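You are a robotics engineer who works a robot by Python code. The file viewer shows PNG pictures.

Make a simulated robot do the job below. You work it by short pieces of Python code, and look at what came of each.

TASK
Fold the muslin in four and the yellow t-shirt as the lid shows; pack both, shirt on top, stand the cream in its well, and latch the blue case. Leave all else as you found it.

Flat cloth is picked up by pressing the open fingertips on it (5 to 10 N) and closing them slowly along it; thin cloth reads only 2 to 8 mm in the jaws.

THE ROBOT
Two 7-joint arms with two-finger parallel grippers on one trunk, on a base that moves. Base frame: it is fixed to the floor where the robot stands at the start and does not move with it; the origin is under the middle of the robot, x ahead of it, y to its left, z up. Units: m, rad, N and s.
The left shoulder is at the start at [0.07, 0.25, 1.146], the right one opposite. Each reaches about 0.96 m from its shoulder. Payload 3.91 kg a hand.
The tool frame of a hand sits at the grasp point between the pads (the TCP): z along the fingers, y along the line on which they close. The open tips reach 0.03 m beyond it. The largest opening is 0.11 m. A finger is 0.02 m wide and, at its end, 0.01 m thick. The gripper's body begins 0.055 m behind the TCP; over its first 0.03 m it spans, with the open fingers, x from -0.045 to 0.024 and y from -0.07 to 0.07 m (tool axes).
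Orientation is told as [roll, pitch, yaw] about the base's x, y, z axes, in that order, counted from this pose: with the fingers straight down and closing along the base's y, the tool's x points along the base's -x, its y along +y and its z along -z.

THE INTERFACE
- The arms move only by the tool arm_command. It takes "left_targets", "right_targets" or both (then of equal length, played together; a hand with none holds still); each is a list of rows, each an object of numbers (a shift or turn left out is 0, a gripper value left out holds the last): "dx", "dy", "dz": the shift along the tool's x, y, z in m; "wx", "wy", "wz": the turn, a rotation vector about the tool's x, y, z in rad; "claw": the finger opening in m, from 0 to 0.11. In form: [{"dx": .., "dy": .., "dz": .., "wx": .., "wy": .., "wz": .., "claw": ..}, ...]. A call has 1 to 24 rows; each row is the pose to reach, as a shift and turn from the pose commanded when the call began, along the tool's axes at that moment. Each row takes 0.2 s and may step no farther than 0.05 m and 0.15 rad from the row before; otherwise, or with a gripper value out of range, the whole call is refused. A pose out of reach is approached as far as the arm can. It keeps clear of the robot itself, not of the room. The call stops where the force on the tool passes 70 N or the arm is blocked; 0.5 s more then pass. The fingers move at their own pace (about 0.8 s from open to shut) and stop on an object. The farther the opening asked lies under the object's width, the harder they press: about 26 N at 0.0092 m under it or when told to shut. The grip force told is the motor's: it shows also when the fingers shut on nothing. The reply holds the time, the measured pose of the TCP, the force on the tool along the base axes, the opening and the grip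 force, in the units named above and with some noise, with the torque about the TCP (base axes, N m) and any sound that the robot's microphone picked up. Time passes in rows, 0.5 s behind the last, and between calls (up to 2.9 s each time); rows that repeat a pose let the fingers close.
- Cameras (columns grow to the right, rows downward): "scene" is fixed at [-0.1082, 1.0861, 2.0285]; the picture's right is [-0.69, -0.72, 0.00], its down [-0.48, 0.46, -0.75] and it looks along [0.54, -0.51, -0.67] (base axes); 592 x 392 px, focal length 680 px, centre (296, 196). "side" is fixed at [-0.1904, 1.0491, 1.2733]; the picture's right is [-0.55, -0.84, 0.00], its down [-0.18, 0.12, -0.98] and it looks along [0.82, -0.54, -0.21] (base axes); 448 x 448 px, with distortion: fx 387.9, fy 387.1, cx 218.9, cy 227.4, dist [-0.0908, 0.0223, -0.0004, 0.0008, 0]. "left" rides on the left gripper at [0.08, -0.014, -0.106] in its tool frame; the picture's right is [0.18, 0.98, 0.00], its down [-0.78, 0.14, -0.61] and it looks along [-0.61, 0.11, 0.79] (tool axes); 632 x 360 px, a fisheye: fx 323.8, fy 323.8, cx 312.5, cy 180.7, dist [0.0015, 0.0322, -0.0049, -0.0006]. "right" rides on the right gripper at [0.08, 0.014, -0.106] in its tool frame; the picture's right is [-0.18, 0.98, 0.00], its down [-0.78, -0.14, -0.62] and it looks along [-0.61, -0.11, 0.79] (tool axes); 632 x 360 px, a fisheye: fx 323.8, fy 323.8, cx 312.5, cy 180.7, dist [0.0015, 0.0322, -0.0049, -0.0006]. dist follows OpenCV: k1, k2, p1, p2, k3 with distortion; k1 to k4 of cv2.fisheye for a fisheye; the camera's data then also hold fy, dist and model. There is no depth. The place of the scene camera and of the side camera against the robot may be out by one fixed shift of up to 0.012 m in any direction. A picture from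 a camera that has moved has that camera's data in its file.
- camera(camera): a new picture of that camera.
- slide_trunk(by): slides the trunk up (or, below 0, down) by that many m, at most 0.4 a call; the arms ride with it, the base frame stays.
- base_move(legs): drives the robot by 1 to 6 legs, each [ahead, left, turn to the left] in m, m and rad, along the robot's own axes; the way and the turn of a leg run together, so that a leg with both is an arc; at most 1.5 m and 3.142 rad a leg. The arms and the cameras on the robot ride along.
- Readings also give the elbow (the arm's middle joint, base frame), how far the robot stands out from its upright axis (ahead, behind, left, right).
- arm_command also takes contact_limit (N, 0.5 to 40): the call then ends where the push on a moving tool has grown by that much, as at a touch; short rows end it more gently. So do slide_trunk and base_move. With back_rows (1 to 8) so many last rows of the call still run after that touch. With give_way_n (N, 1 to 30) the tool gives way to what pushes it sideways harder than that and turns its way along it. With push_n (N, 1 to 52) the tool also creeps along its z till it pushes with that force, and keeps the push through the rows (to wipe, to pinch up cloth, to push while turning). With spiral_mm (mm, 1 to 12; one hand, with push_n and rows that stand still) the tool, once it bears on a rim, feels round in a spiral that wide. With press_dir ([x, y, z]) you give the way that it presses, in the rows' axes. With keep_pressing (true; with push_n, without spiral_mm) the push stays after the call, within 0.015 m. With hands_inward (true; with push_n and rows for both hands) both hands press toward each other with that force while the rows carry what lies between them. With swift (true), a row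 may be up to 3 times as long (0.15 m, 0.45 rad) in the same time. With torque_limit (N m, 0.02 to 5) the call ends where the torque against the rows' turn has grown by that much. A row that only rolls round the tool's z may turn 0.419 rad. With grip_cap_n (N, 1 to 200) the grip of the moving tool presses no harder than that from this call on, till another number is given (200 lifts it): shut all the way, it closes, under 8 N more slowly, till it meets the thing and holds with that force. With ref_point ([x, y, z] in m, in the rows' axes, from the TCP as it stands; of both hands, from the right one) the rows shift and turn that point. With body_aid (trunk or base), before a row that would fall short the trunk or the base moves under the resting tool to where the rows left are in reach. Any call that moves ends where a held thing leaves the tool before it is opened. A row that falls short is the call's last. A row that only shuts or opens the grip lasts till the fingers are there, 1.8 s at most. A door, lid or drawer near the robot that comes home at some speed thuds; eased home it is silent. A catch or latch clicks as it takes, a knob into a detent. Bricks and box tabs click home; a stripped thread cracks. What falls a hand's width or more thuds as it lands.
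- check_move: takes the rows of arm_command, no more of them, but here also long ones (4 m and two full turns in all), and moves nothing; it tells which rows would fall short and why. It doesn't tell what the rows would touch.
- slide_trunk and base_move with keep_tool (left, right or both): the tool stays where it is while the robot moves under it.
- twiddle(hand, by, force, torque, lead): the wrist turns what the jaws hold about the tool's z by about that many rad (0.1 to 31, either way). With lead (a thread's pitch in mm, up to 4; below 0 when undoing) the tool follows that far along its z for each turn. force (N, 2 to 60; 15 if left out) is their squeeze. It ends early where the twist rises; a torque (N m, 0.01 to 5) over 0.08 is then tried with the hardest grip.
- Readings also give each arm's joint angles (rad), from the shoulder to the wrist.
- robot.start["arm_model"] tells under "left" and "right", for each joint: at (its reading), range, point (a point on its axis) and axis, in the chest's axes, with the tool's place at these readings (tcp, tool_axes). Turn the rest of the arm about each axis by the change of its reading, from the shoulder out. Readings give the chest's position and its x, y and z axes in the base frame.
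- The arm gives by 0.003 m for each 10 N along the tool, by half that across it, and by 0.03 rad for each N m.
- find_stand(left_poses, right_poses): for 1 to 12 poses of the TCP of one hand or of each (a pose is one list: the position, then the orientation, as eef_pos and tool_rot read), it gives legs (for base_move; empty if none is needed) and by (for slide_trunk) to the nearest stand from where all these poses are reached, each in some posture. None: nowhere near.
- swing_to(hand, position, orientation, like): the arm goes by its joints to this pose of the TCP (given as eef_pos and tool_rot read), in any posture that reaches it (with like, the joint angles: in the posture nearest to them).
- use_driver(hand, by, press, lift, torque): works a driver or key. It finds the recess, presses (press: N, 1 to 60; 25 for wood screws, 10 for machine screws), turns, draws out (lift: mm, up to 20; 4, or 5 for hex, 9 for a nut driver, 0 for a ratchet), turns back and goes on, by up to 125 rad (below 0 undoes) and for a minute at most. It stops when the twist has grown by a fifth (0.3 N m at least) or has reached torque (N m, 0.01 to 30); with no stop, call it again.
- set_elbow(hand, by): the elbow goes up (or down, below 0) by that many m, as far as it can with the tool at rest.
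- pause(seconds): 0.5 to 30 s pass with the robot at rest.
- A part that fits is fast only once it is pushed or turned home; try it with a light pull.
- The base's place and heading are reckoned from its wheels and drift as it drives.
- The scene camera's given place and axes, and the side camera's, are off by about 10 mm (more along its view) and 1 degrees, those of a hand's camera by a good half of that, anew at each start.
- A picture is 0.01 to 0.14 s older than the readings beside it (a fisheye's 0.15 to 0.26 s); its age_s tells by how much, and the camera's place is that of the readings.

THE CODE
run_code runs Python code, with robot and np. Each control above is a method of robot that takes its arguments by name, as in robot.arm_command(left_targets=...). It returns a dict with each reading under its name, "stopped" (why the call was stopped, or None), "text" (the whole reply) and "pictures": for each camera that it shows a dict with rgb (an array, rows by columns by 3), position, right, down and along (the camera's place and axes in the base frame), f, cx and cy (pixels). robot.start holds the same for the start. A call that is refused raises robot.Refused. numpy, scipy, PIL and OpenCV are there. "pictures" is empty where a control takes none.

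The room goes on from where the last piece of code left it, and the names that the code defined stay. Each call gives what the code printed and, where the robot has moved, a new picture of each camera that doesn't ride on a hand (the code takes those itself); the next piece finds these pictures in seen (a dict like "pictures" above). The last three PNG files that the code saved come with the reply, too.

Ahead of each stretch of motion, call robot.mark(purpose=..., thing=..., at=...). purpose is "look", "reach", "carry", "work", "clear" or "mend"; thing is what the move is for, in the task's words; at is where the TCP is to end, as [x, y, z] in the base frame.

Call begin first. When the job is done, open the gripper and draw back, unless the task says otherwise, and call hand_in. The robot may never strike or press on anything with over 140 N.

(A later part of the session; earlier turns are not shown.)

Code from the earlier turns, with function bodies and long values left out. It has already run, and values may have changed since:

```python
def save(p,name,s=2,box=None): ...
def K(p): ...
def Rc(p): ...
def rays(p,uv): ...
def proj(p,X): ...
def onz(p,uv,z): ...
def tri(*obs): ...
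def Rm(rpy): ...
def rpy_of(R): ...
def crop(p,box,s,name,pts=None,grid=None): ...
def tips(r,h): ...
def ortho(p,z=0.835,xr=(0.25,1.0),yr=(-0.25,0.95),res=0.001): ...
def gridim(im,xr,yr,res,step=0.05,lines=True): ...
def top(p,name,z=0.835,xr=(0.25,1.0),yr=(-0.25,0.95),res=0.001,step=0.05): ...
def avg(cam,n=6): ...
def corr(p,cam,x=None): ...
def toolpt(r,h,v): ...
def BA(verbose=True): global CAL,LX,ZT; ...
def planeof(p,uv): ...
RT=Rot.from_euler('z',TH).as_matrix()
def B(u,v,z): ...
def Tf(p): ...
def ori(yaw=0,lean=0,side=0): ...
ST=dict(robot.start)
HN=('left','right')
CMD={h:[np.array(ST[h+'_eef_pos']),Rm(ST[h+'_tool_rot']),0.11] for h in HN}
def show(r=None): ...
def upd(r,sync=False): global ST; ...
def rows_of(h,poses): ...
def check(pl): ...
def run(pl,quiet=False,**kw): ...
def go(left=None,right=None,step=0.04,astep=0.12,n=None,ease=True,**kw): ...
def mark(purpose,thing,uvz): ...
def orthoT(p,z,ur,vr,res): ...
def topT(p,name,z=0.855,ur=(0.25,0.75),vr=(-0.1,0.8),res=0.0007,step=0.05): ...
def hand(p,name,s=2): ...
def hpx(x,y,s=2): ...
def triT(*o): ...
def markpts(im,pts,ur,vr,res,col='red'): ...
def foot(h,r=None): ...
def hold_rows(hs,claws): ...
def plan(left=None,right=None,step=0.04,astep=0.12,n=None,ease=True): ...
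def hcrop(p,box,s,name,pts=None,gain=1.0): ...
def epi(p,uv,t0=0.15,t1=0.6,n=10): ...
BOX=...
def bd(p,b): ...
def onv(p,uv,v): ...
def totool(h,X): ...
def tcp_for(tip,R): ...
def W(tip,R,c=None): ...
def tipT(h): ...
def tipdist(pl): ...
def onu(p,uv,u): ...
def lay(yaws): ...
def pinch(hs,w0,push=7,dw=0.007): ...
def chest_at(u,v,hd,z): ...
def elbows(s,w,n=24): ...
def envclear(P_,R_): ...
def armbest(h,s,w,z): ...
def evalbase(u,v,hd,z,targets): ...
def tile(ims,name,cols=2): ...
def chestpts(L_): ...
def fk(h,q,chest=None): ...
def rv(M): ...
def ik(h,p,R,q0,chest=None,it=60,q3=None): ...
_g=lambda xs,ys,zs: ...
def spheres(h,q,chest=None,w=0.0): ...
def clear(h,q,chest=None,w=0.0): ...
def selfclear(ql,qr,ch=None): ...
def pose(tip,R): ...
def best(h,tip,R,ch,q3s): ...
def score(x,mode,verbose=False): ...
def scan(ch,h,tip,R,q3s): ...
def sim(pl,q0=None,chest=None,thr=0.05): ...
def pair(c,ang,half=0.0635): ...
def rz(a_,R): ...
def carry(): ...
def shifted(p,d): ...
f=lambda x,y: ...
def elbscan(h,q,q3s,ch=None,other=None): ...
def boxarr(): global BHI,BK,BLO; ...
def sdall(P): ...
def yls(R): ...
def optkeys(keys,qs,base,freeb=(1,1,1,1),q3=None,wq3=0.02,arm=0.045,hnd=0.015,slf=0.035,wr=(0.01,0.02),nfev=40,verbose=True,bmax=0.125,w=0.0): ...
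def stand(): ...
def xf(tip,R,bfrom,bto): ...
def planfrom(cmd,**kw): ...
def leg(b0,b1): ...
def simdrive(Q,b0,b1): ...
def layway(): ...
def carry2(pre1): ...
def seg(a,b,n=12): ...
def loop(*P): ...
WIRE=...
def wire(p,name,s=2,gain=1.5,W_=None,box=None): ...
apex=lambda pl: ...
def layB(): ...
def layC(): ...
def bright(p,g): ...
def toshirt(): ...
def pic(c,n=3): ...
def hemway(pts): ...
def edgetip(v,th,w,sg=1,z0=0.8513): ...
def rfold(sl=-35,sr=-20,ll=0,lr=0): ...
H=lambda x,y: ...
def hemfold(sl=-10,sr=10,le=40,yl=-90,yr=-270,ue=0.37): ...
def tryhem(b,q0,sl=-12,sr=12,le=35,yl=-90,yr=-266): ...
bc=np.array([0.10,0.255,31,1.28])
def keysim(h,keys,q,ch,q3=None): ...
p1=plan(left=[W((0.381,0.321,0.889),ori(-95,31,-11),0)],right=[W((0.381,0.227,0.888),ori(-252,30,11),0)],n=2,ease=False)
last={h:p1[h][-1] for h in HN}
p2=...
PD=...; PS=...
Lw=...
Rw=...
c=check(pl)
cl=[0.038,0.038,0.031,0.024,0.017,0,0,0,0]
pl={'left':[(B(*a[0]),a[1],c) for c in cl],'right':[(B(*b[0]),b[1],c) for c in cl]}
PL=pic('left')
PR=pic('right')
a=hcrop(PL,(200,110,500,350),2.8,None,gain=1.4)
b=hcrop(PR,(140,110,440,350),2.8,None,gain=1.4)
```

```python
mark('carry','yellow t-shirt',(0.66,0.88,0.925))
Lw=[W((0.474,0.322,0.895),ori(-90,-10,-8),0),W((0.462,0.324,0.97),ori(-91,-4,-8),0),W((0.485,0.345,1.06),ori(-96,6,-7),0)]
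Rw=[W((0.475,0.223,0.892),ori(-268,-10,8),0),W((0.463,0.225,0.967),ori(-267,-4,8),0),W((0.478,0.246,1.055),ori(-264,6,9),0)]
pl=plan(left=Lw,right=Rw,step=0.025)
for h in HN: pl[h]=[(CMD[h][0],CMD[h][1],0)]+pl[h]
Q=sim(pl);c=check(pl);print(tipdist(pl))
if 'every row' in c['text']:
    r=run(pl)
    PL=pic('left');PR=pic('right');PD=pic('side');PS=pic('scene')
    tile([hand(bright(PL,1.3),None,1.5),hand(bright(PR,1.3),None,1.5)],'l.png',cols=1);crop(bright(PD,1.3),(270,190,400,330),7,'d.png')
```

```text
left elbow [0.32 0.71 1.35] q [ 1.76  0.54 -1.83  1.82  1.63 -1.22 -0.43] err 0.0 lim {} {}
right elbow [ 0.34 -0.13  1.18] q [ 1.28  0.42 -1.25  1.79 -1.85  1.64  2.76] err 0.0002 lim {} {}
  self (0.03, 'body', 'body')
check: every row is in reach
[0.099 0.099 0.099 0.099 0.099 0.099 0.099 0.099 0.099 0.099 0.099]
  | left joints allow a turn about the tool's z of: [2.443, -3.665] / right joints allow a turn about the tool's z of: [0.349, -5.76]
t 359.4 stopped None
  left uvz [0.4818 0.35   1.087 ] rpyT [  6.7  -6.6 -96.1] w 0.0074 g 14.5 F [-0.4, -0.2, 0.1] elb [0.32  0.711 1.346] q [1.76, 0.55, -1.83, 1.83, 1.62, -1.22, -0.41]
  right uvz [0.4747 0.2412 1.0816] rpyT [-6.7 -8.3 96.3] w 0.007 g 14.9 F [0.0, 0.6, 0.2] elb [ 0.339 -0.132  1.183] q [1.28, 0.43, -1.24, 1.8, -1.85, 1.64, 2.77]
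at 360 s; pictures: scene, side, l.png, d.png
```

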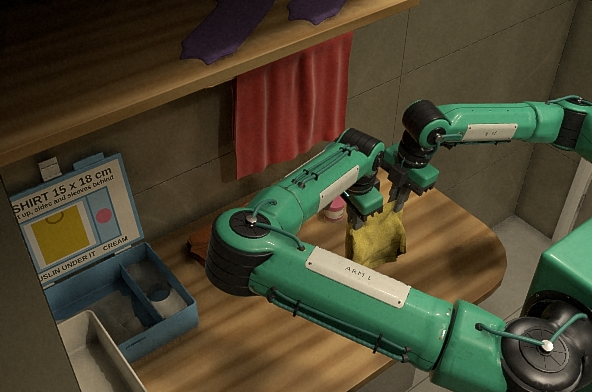

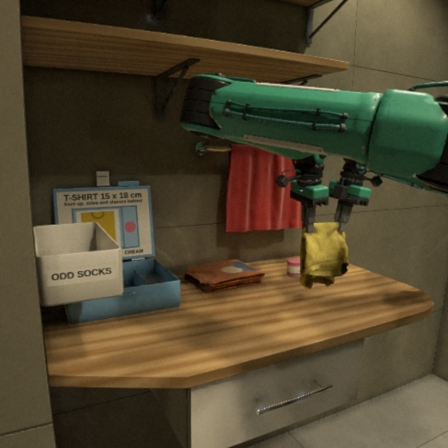

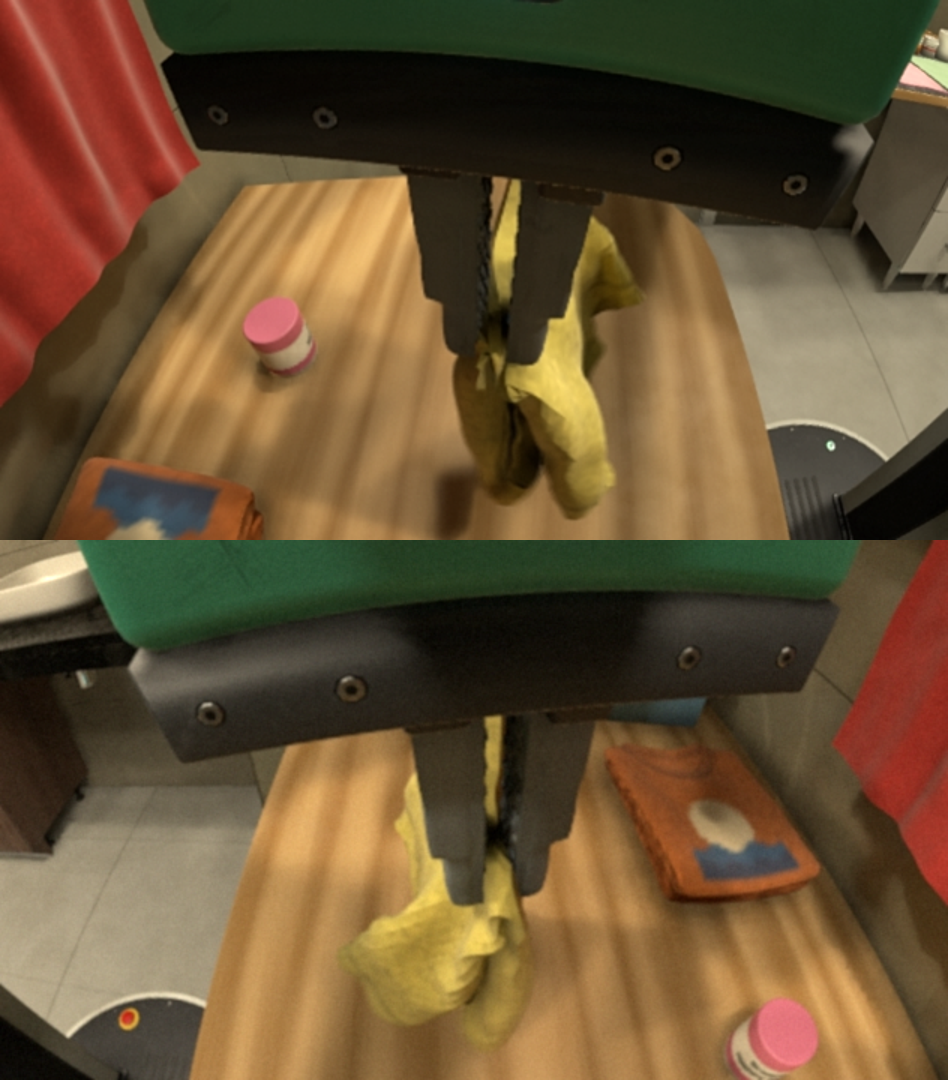

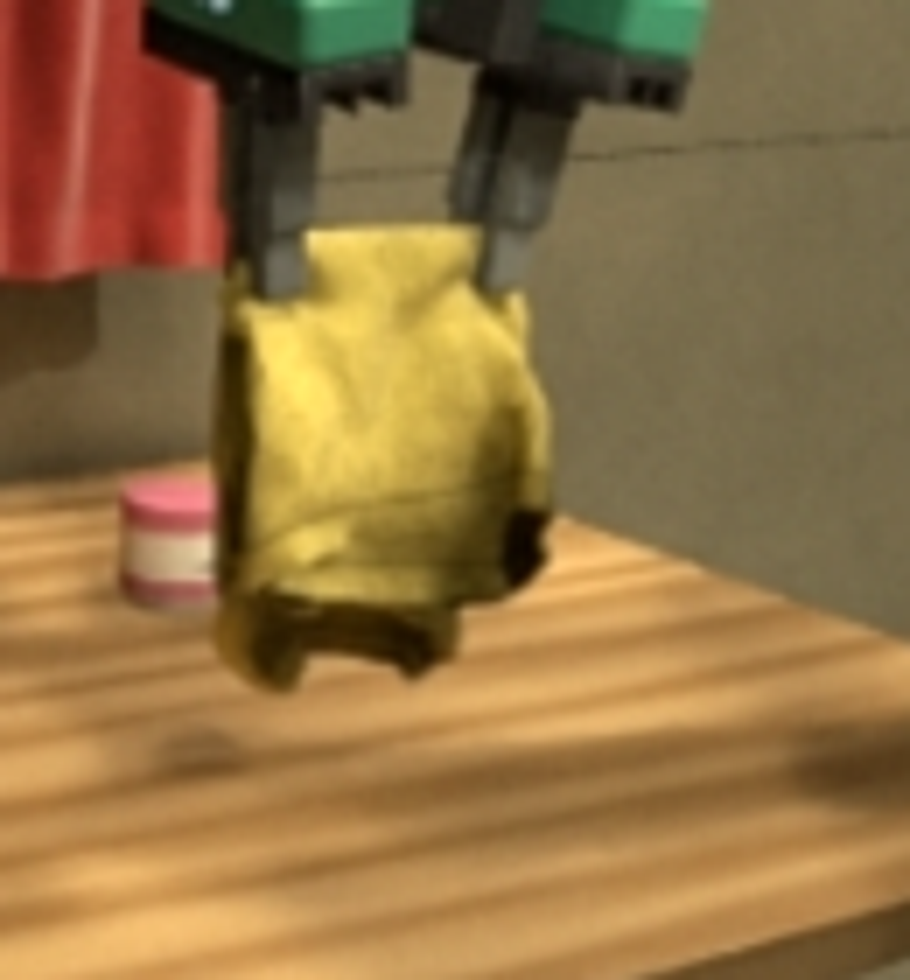

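```python
BOX0=dict(BOX)
dv=0.006
for k in list(BOX):
    if k in('bin','cfront','cback','cleft','cright','div') or k.startswith('lid'):
        lo,hi=BOX0[k];BOX[k]=([lo[0],lo[1]+(0 if k=='bin' else dv),lo[2]],[hi[0],hi[1]+dv,hi[2]])
boxarr()
vl,vr_=0.88,0.781
KS=[(0.80,1.05,28),(0.80,1.005,30),(0.755,0.965,28),(0.71,0.93,22),(0.672,0.90,14)]
keys=[{'left':(np.array([u,vl,z]),ori(-90,l,2)),'right':(np.array([u,vr_,z]),ori(-266,l,14))} for u,z,l in KS]
q0={'left':np.array([1.57,0.27,-1.79,0.73,1.48,-0.79,-1.54]),'right':np.array([1.29,-0.12,-1.35,0.75,-2.27,0.96,2.72])}
b_,Qs,c_=optkeys(keys,[q0]*5,bc,freeb=(0,0,0,0),q3={'right':-1.3,'left':-1.85},hnd=0.018,slf=0.025,wr=(0.02,0.01))
b2,Qs2,c2=optkeys(keys,Qs,bc,freeb=(1,1,1,1),q3={'right':-1.3,'left':-1.85},hnd=0.018,slf=0.025,wr=(0.02,0.01))
```

```text
cost 1.04 base [ 0.1    0.255 31.     1.28 ]
  0 l err 0.0 [-90.  29.   3.] elb [0.34 0.75 1.28] [ 1.58  0.17 -1.86  0.45  1.94 -0.95 -1.88] [(0.023, 'wall', 'cam'), (0.044, 'lid3', 'body'), (0.052, 'lid4', 'body')]
  0 r err 0.0 [97. 29. 22.] elb [0.56 0.36 1.23] [ 1.41 -0.2  -1.3   0.54 -2.3   1.09  2.8 ] [(0.038, 'lid3', 'body'), (0.048, 'lid4', 'body'), (0.052, 'lid2', 'finger')]
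    self (0.039, 'body', 'body')
  1 l err 0.0 [-89.  31.   3.] elb [0.34 0.75 1.25] [ 1.51  0.18 -1.86  0.46  1.93 -0.86 -1.87] [(0.024, 'wall', 'cam'), (0.041, 'lid2', 'body'), (0.045, 'lid1', 'finger')]
  1 r err 0.0 [99. 31. 23.] elb [0.56 0.35 1.2 ] [ 1.34 -0.2  -1.3   0.53 -2.38  1.01  2.8 ] [(0.033, 'lid2', 'body'), (0.04, 'lid3', 'body'), (0.043, 'lid1', 'finger')]
    self (0.04, 'body', 'body')
  2 l err 0.0 [-88.  21.   5.] elb [0.33 0.77 1.25] [ 1.5   0.23 -1.87  0.58  1.77 -0.97 -1.73] [(0.03, 'wall', 'cam'), (0.045, 'bin', 'fore'), (0.06, 'lid1', 'body')]
  2 r err 0.0 [102.  26.  21.] elb [0.55 0.35 1.17] [ 1.28 -0.2  -1.3   0.62 -2.4   1.07  2.8 ] [(0.065, 'lid1', 'body'), (0.068, 'lid2', 'body'), (0.077, 'lid0', 'finger')]
    self (0.031, 'body', 'body')
  3 l err 0.0 [-89.   4.  10.] elb [0.35 0.74 1.23] [ 1.45  0.14 -1.87  0.46  1.64 -1.22 -1.74] [(0.043, 'wall', 'cam'), (0.044, 'bin', 'fore'), (0.068, 'lid0', 'body')]
  3 r err 0.0 [98. 13. 23.] elb [0.56 0.34 1.16] [ 1.24 -0.18 -1.3   0.65 -2.18  1.07  2.8 ] [(0.053, 'div', 'finger'), (0.055, 'cfront', 'body'), (0.076, 'cright', 'body')]
    self (0.024, 'body', 'body')
  4 l err 0.0 [-88.  -7.  16.] elb [0.35 0.72 1.21] [ 1.4   0.1  -1.88  0.44  1.49 -1.35 -1.68] [(0.038, 'bin', 'body'), (0.044, 'cfront', 'finger'), (0.06, 'wall', 'cam')]
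  4 r err 0.0 [101.   8.  28.] elb [0.56 0.32 1.13] [ 1.16 -0.11 -1.29  0.79 -2.15  1.    2.8 ] [(0.025, 'cfront', 'body'), (0.027, 'div', 'finger'), (0.042, 'cright', 'cam')]
    self (0.024, 'body', 'body')
cost 0.76 base [ 0.125  0.308 30.713  1.453]
  0 l err 0.0 [-90.  28.   2.] elb [0.35 0.81 1.37] [ 1.36  0.21 -1.85  0.61  1.77 -0.73 -1.73] [(0.02, 'wall', 'cam'), (0.042, 'lid3', 'body'), (0.05, 'lid4', 'body')]
  0 r err 0.0 [99. 27. 13.] elb [0.57 0.39 1.31] [ 1.17 -0.19 -1.29  0.55 -2.48  1.07  2.8 ] [(0.035, 'lid3', 'body'), (0.044, 'lid4', 'body'), (0.05, 'lid2', 'finger')]
    self (0.026, 'body', 'body')
  1 l err 0.0 [-89.  30.   3.] elb [0.36 0.79 1.34] [ 1.29  0.17 -1.86  0.53  1.78 -0.63 -1.77] [(0.023, 'wall', 'cam'), (0.041, 'lid2', 'body'), (0.045, 'lid1', 'finger')]
  1 r err 0.0 [101.  28.  17.] elb [0.56 0.39 1.28] [ 1.1  -0.2  -1.29  0.49 -2.56  0.93  2.8 ] [(0.032, 'lid2', 'body'), (0.037, 'lid3', 'body'), (0.042, 'lid1', 'finger')]
    self (0.03, 'body', 'body')
  2 l err 0.0 [-90.  25.   2.] elb [0.33 0.81 1.33] [ 1.25  0.24 -1.86  0.64  1.72 -0.67 -1.72] [(0.02, 'wall', 'cam'), (0.045, 'bin', 'fore'), (0.07, 'lid1', 'body')]
  2 r err 0.0 [104.  25.  17.] elb [0.55 0.38 1.26] [ 1.03 -0.2  -1.29  0.55 -2.59  0.94  2.8 ] [(0.064, 'lid1', 'body'), (0.067, 'lid2', 'body'), (0.076, 'lid0', 'finger')]
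    self (0.032, 'body', 'body')
  3 l err 0.0 [-87.   8.   6.] elb [0.36 0.77 1.31] [ 1.21  0.12 -1.87  0.45  1.62 -0.96 -1.66] [(0.033, 'wall', 'cam'), (0.042, 'bin', 'body'), (0.069, 'cleft', 'finger')]
  3 r err 0.0 [104.  20.  18.] elb [0.54 0.38 1.24] [ 0.97 -0.2  -1.29  0.58 -2.55  0.93  2.8 ] [(0.049, 'cfront', 'body'), (0.053, 'div', 'finger'), (0.073, 'cright', 'body')]
    self (0.025, 'body', 'body')
  4 l err 0.0 [-88.  -2.  17.] elb [0.36 0.75 1.29] [ 1.16  0.07 -1.88  0.44  1.35 -1.09 -1.5 ] [(0.028, 'bin', 'body'), (0.042, 'cfront', 'finger'), (0.063, 'wall', 'cam')]
  4 r err 0.0 [103.  12.  29.] elb [0.55 0.33 1.2 ] [ 0.87 -0.09 -1.28  0.74 -2.43  0.75  2.8 ] [(0.02, 'cfront', 'body'), (0.026, 'div', 'finger'), (0.04, 'cright', 'cam')]
    self (0.024, 'body', 'body')
at 360 s; pictures: none, as the robot has not moved
```

```python
bc2=np.array([0.11,0.285,30.7,1.2866]);b0=stand();print(b0);bc2[3]=b0[3]
K0={'left':((0.64,0.822,1.10),ori(-90,18,8)),'right':((0.64,0.723,1.096),ori(-246,16,20))}
pre={h:xf(np.array(K0[h][0]),K0[h][1],bc2,b0) for h in HN};print({h:(np.round(pre[h][0],3),yls(pre[h][1])) for h in HN})
pl=plan(left=[W(pre['left'][0],pre['left'][1],0)],right=[W(pre['right'][0],pre['right'][1],0)],step=0.03)
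print(len(pl['left']),tipdist(pl));Q=sim(pl);simdrive(Q,b0,bc2);print(leg(b0,bc2))
ch2=chest_at(*bc2)
def laykeys(vl=0.88,vr_=0.781):
    Lk=[W((0.73,vl-0.015,1.095),ori(-90,25,8),0),W((0.797,vl,1.06),ori(-90,30,8),0),W((0.797,vl,1.008),ori(-90,30,8),0),W((0.755,vl,0.965),ori(-89,22,9),0),W((0.71,vl,0.93),ori(-89,8,12),0),W((0.672,vl,0.90),ori(-88,0,16),0)]
    Rk=[W((0.73,vr_-0.015,1.091),ori(-252,24,20),0),W((0.797,vr_,1.056),ori(-257,30,21),0),W((0.797,vr_,1.005),ori(-257,30,22),0),W((0.755,vr_,0.963),ori(-256,25,23),0),W((0.711,vr_,0.929),ori(-257,14,25),0),W((0.674,vr_,0.901),ori(-257,7,29),0)]
    return Lk,Rk
Lk,Rk=laykeys()
cmd={h:(B(*W(*K0[h])[0]),K0[h][1],0) for h in HN}
p2=planfrom(cmd,left=Lk,right=Rk,step=0.025);Q2=sim(p2,Q,ch2);print(tipdist(p2))
```

```text
[-0.0859  0.2651  0.4597  1.2847]
{'left': (array([0.642, 0.462, 1.1  ]), array([-120.,   20.,   -2.])), 'right': (array([0.593, 0.377, 1.096]), array([84., 24.,  9.]))}
8 [0.099 0.098 0.097 0.097 0.097 0.098 0.098 0.099]
left elbow [0.31 0.73 1.35] q [ 1.79  0.61 -1.85  1.49  1.52 -1.19 -1.2 ] err 0.0 lim {} {}
right elbow [0.38 0.   1.22] q [ 1.39  0.09 -1.29  1.39 -2.15  1.5   2.92] err 0.0 lim {7: 0.08} {}
  self (0.025, 'body', 'body')
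drive {'lbin': (0.061, 'finger'), 'lwall': (0.045, 'elbow')}
[0.19634343737676507, -0.0338133738779698, 0.5277932324044308]
left elbow [0.33 0.81 1.24] q [ 1.48  0.28 -1.97  0.86  1.49 -1.22 -1.4 ] err 0.0 lim {} {'bin': (0.022, 'fore'), 'wall': (0.036, 'cam'), 'cfront': (0.04, 'finger'), 'lid1': (0.049, 'finger'), 'lid2': (0.039, 'body'), 'lid3': (0.046, 'body')}
right elbow [0.59 0.31 1.11] q [ 1.11 -0.01 -1.29  0.97 -2.18  1.02  2.83] err 0.0 lim {7: 0.1} {'cfront': (0.024, 'body'), 'cright': (0.042, 'cam'), 'div': (0.027, 'finger'), 'lid1': (0.047, 'finger'), 'lid2': (0.034, 'body'), 'lid3': (0.042, 'body')}
  self (0.023, 'body', 'body')
[0.099 0.099 0.099 0.099 0.099 0.099 0.099 0.099 0.099 0.099 0.099 0.099
 0.099 0.099 0.099 0.099 0.099]
at 360 s; pictures: none, as the robot has not moved
```

```python
bc2[0]=0.105
pre={h:xf(np.array(K0[h][0]),K0[h][1],bc2,b0) for h in HN}
pl=plan(left=[W(pre['left'][0],pre['left'][1],0)],right=[W(pre['right'][0],pre['right'][1],0)],step=0.03)
c=check(pl)
if 'every row' in c['text']:
    r=run(pl)
    Q={h:np.array(ST[h+'_joint angles']) for h in HN};b0=stand();bc2[3]=b0[3];simdrive(Q,b0,bc2)
    r=robot.base_move(legs=[leg(b0,bc2)]);upd(r,sync=True);show(r);print(stand(),r['text'][-400:])
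    PL=pic('left');PR=pic('right');PD=pic('side');PS=pic('scene')
    tile([wire(PL,None,1.5),wire(PR,None,1.5)],'l.png',cols=1);crop(bright(PD,1.4),(40,160,240,330),5,'d.png')
```

```text
check: every row is in reach
  | left joints allow a turn about the tool's z of: [1.745, -4.189] / right joints allow a turn about the tool's z of: [0.524, -2.618]
t 364.0 stopped None
  left uvz [0.6362 0.4626 1.1249] rpyT [  18.5    7.6 -118.9] w 0.0072 g 14.2 F [-1.1, -0.5, 0.7] elb [0.307 0.731 1.353] q [1.79, 0.61, -1.84, 1.5, 1.51, -1.18, -1.19]
  right uvz [0.585  0.3694 1.1198] rpyT [-23.  -11.2  85.9] w 0.007 g 14.5 F [0.4, 0.6, -0.1] elb [ 0.375 -0.     1.217] q [1.39, 0.09, -1.29, 1.4, -2.15, 1.51, 2.92]
drive {'lbin': (0.06, 'finger'), 'lwall': (0.044, 'elbow')}
t 366.1 stopped None
  left uvz [0.6244 0.8203 1.127 ] rpyT [ 18.6   7.7 -88.6] w 0.0072 g 13.9 F [-0.5, -0.9, 0.7] elb [0.206 0.888 1.353] q [1.79, 0.61, -1.84, 1.5, 1.51, -1.18, -1.18]
  right uvz [0.6273 0.7139 1.1216] rpyT [-23.2 -11.3 116.2] w 0.0068 g 14.3 F [0.3, 0.9, -0.3] elb [0.634 0.29  1.217] q [1.39, 0.1, -1.29, 1.41, -2.15, 1.51, 2.92]
[ 0.1009  0.2871 30.8148  1.2847] idth: 0.0068
right_grip_force: 14.3
right_joint angles: [1.386, 0.096, -1.29, 1.408, -2.154, 1.511, 2.923]
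right_elbow: [0.6621, 0.2189, 1.217]
trunk travel left (down, up): [-0.72, 0.22]
robot x, y, heading: [0.1274, 0.2699, 0.429]
stands out: [0.76, 0.29, 0.55, 0.34]
chest position: [0.1318, 0.2743, 1.2847]
chest axes: [[0.9099, 0.4149, -0.0034], [-0.4149, 0.9099, -0.0006], [0.0028, 0.002, 1.0]]
at 367 s; pictures: scene, side, l.png, d.png
```

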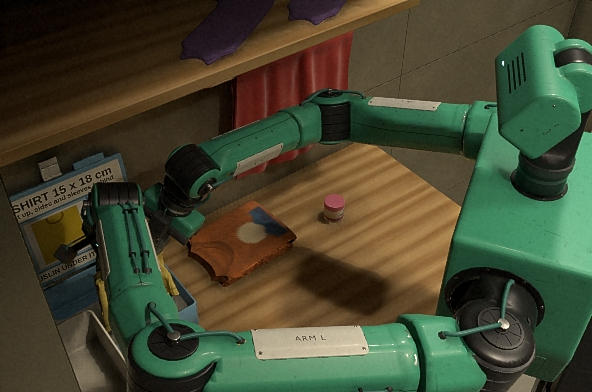

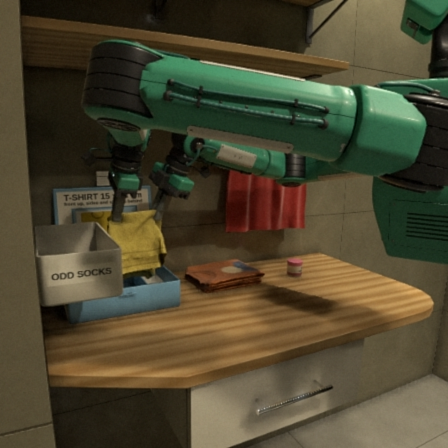

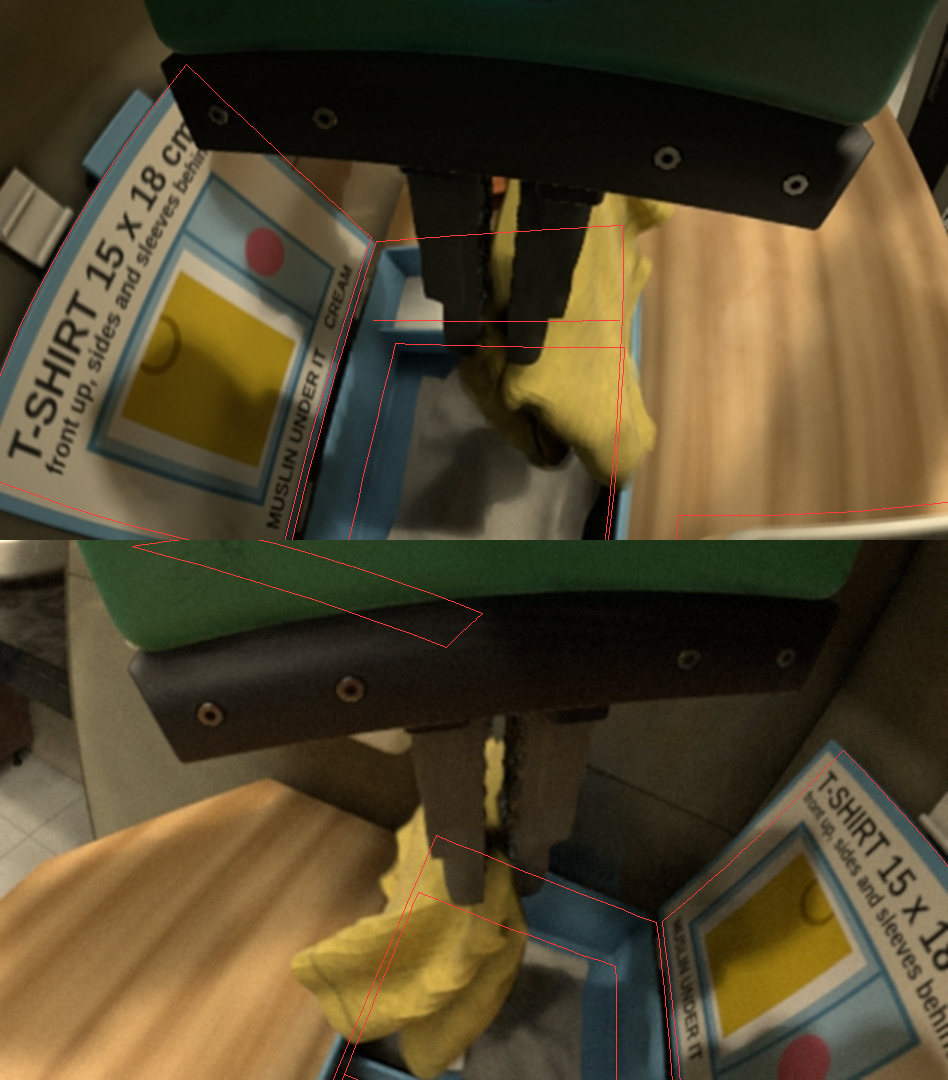

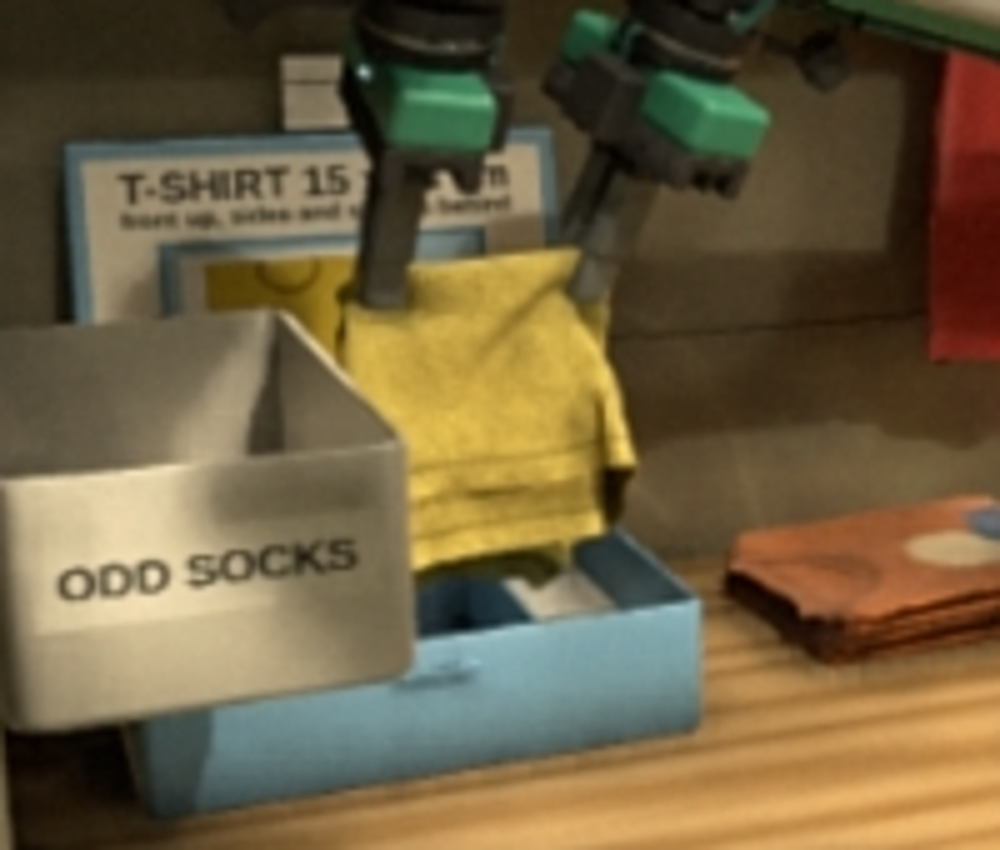

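```python
def shw(du,dv,dz=0,ang=0):
    out=[]
    for s in WIRE:
        q=Tf(np.array(s));c0=np.array([0.72,0.8,0]);a=np.radians(ang);Rz=np.array([[np.cos(a),-np.sin(a),0],[np.sin(a),np.cos(a),0],[0,0,1]])
        out.append(((q-c0)@Rz.T+c0+[du,dv,dz])@RT.T)
    return out
W2=shw(-0.004,0.009)
a=wire(PL,None,3.2,2.0,W2,(170,130,470,360));b=wire(PR,None,3.2,2.0,W2,(200,130,500,360))
tile([a,b],'a.png')
```

```text
at 367 s; pictures: a.png
```

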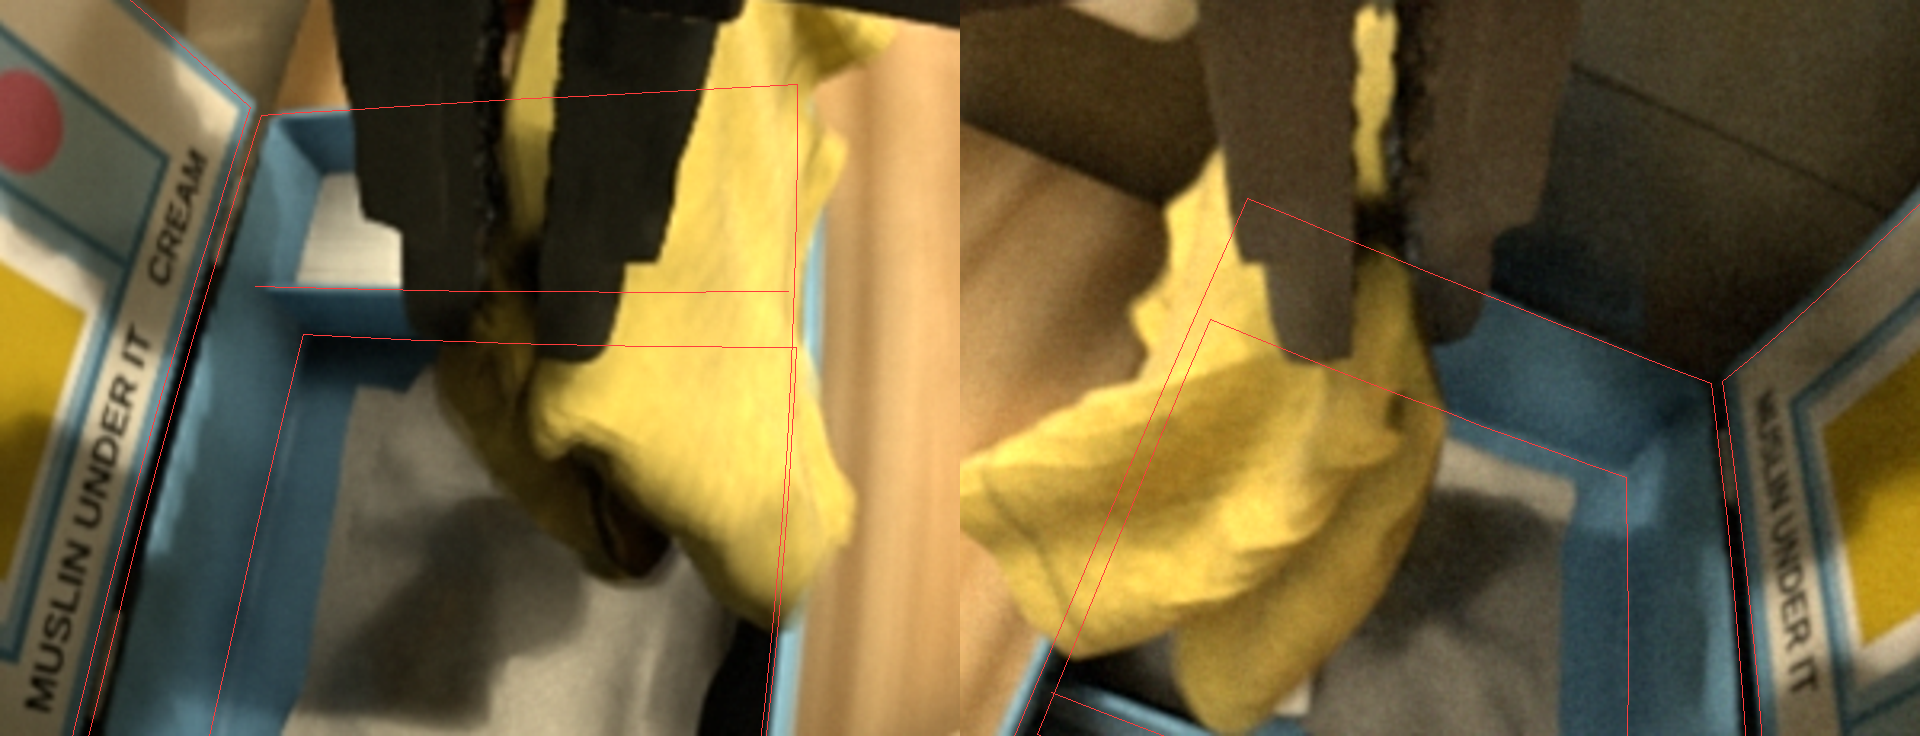

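```python
du,dv=-0.005,0.009
for k in list(BOX):
    if k in('bin','cfront','cback','cleft','cright','div','wall','orange') or k.startswith('lid'):
        lo,hi=BOX0[k];BOX[k]=([lo[0]+du-(0.003 if k=='cfront' else 0),lo[1]+(dv if k not in('wall','bin') else 0.004),lo[2]],[hi[0]+(du if k!='bin' else 0),hi[1]+dv,hi[2]])
boxarr();DRIFT=np.array([-0.004,0.009,0.0]);WIRE2=shw(du,dv)
PD=pic('side',5)
print(triT((PR,H(285,358)),(PD,(148.5,277))))
print(triT((PR,H(197,281)),(PD,(166.5,253.5))))
print(triT((PR,H(232,335)),(PD,(163,266))))
print(tipT('left'),tipT('right'))
for z in(0.95,0.98): print(Tf(onz(PL,[H(367,313),H(414,325)],z)))
```

```text
(array([0.6623, 0.7339, 0.9234]), [0.0013, 0.0013])
(array([0.5794, 0.7158, 1.0112]), [0.0034, 0.0034])
(array([0.6122, 0.7127, 0.9679]), [0.0019, 0.0019])
[0.6339 0.8243 1.0988] [0.6355 0.7239 1.0946]
[[0.6449 0.8455 0.95  ]
 [0.6036 0.8533 0.95  ]]
[[0.6383 0.8497 0.98  ]
 [0.6014 0.8567 0.98  ]]
at 368 s; pictures: none, as the robot has not moved
```

```python
vl,vr_=0.886,0.787
Lk=[W((0.715,vl-0.012,1.10),ori(-90,24,9),0),W((0.775,vl,1.085),ori(-90,29,9),0),W((0.79,vl,1.052),ori(-90,30,9),0)]
Rk=[W((0.715,vr_-0.012,1.098),ori(-251,23,20),0),W((0.775,vr_,1.083),ori(-256,29,21),0),W((0.79,vr_,1.051),ori(-257,30,21),0)]
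pl=plan(left=Lk,right=Rk,step=0.025);Q=sim(pl);c=check(pl);print(tipdist(pl))
if 'every row' in c['text']:
    r=run(pl)
    PL=pic('left');PR=pic('right');PD=pic('side');PS=pic('scene')
    tile([wire(PL,None,1.7,1.8,WIRE2),wire(PR,None,1.7,1.8,WIRE2)],'l.png',cols=1);crop(bright(PD,1.4),(40,160,240,330),5,'d.png')
```

```text
left elbow [0.31 0.82 1.28] q [ 1.58  0.29 -1.76  0.79  1.55 -0.91 -1.55] err 0.0 lim {} {'bin': (0.05, 'body'), 'wall': (0.036, 'cam'), 'lid3': (0.049, 'body')}
right elbow [0.59 0.35 1.22] q [ 1.39 -0.09 -1.35  0.78 -2.33  1.16  2.82] err 0.0 lim {7: 0.11} {'lid3': (0.045, 'body')}
  self (0.024, 'body', 'body')
check: every row is in reach
[0.1   0.099 0.099 0.099 0.099 0.099 0.099 0.099 0.099]
  | left joints allow a turn about the tool's z of: [1.396, -4.538] / right joints allow a turn about the tool's z of: [0.175, -2.618]
t 370.8 stopped None
  left uvz [0.7774 0.8821 1.0754] rpyT [ 30.4   8.5 -87.7] w 0.007 g 13.7 F [-1.0, -0.5, 0.6] elb [0.311 0.82  1.286] q [1.58, 0.31, -1.76, 0.83, 1.53, -0.91, -1.53]
  right uvz [0.777  0.7776 1.0732] rpyT [-34.4 -12.8 107.3] w 0.0068 g 14.5 F [0.3, 0.5, -0.5] elb [0.597 0.348 1.218] q [1.39, -0.07, -1.34, 0.82, -2.34, 1.18, 2.82]
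at 372 s; pictures: scene, side, l.png, d.png
```

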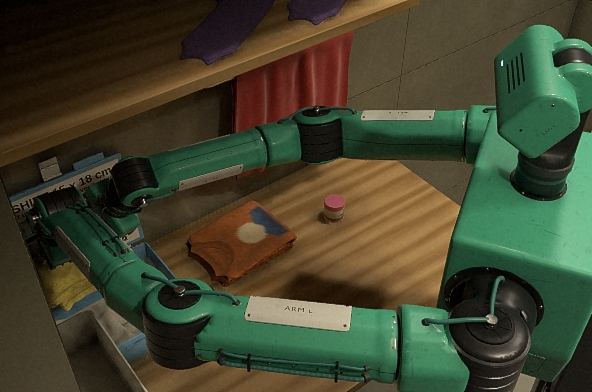

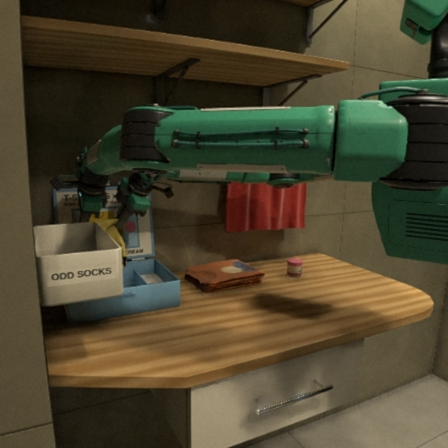

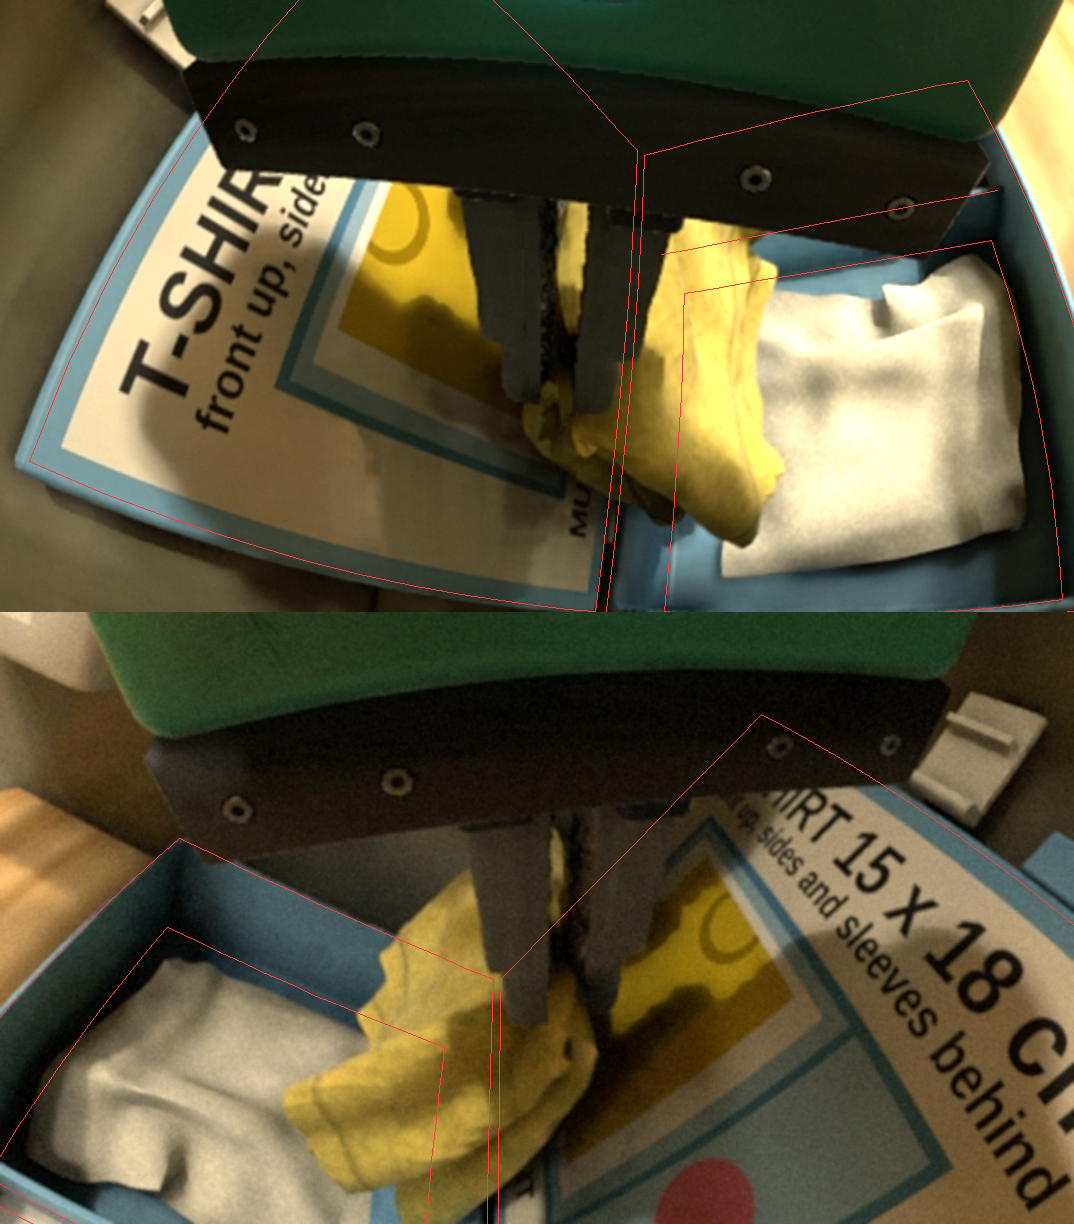

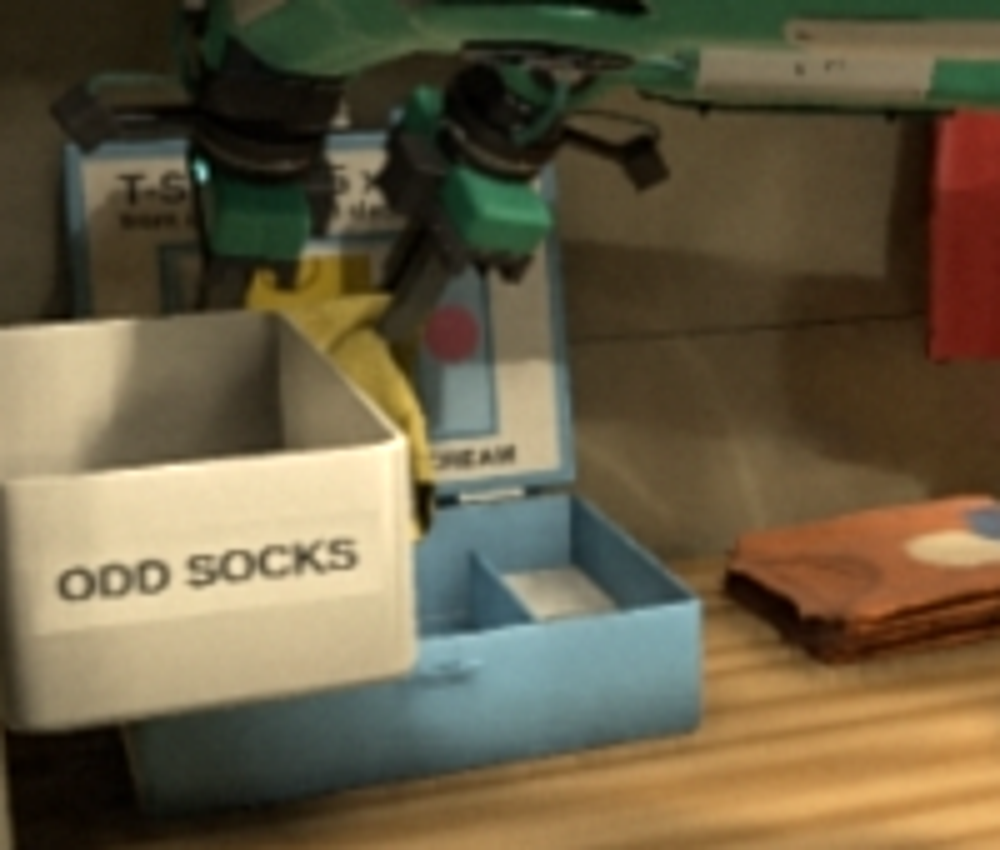

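```python
Lk=[W((0.786,vl,1.025),ori(-90,30,9),0),W((0.765,vl,0.99),ori(-89,26,9),0)]
Rk=[W((0.786,vr_,1.024),ori(-257,30,22),0),W((0.765,vr_,0.989),ori(-256,27,23),0)]
pl=plan(left=Lk,right=Rk,step=0.016);Q=sim(pl);c=check(pl)
if 'every row' in c['text']:
    r=run(pl)
    PL=pic('left');PR=pic('right');PS=pic('scene')
    tile([hand(bright(PL,1.7),None,1.7),hand(bright(PR,1.7),None,1.7)],'l.png',cols=1);crop(bright(PS,1.5),(10,200,200,380),5,'s.png')
```

```text
left elbow [0.31 0.83 1.26] q [ 1.52  0.32 -1.8   0.85  1.51 -0.91 -1.49] err 0.0002 lim {} {'wall': (0.036, 'cam'), 'lid3': (0.049, 'body')}
right elbow [0.6  0.34 1.18] q [ 1.3  -0.06 -1.36  0.85 -2.36  1.1   2.86] err 0.0002 lim {} {'lid2': (0.046, 'body'), 'lid3': (0.045, 'body')}
  self (0.025, 'body', 'body')
check: every row is in reach
  | left joints allow a turn about the tool's z of: [1.396, -4.538] / right joints allow a turn about the tool's z of: [0.175, -2.618]
t 374.3 stopped None
  left uvz [0.7534 0.8821 1.0151] rpyT [ 26.1   8.1 -87.3] w 0.007 g 13.4 F [-0.5, -0.5, 0.8] elb [0.304 0.825 1.264] q [1.53, 0.33, -1.81, 0.86, 1.52, -0.91, -1.49]
  right uvz [0.7532 0.7771 1.012 ] rpyT [-32.5 -15.  108.1] w 0.0068 g 14.6 F [-0.1, 0.1, -0.4] elb [0.595 0.338 1.182] q [1.3, -0.06, -1.36, 0.86, -2.37, 1.11, 2.87]
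at 374 s; pictures: scene, side, l.png, s.png
```

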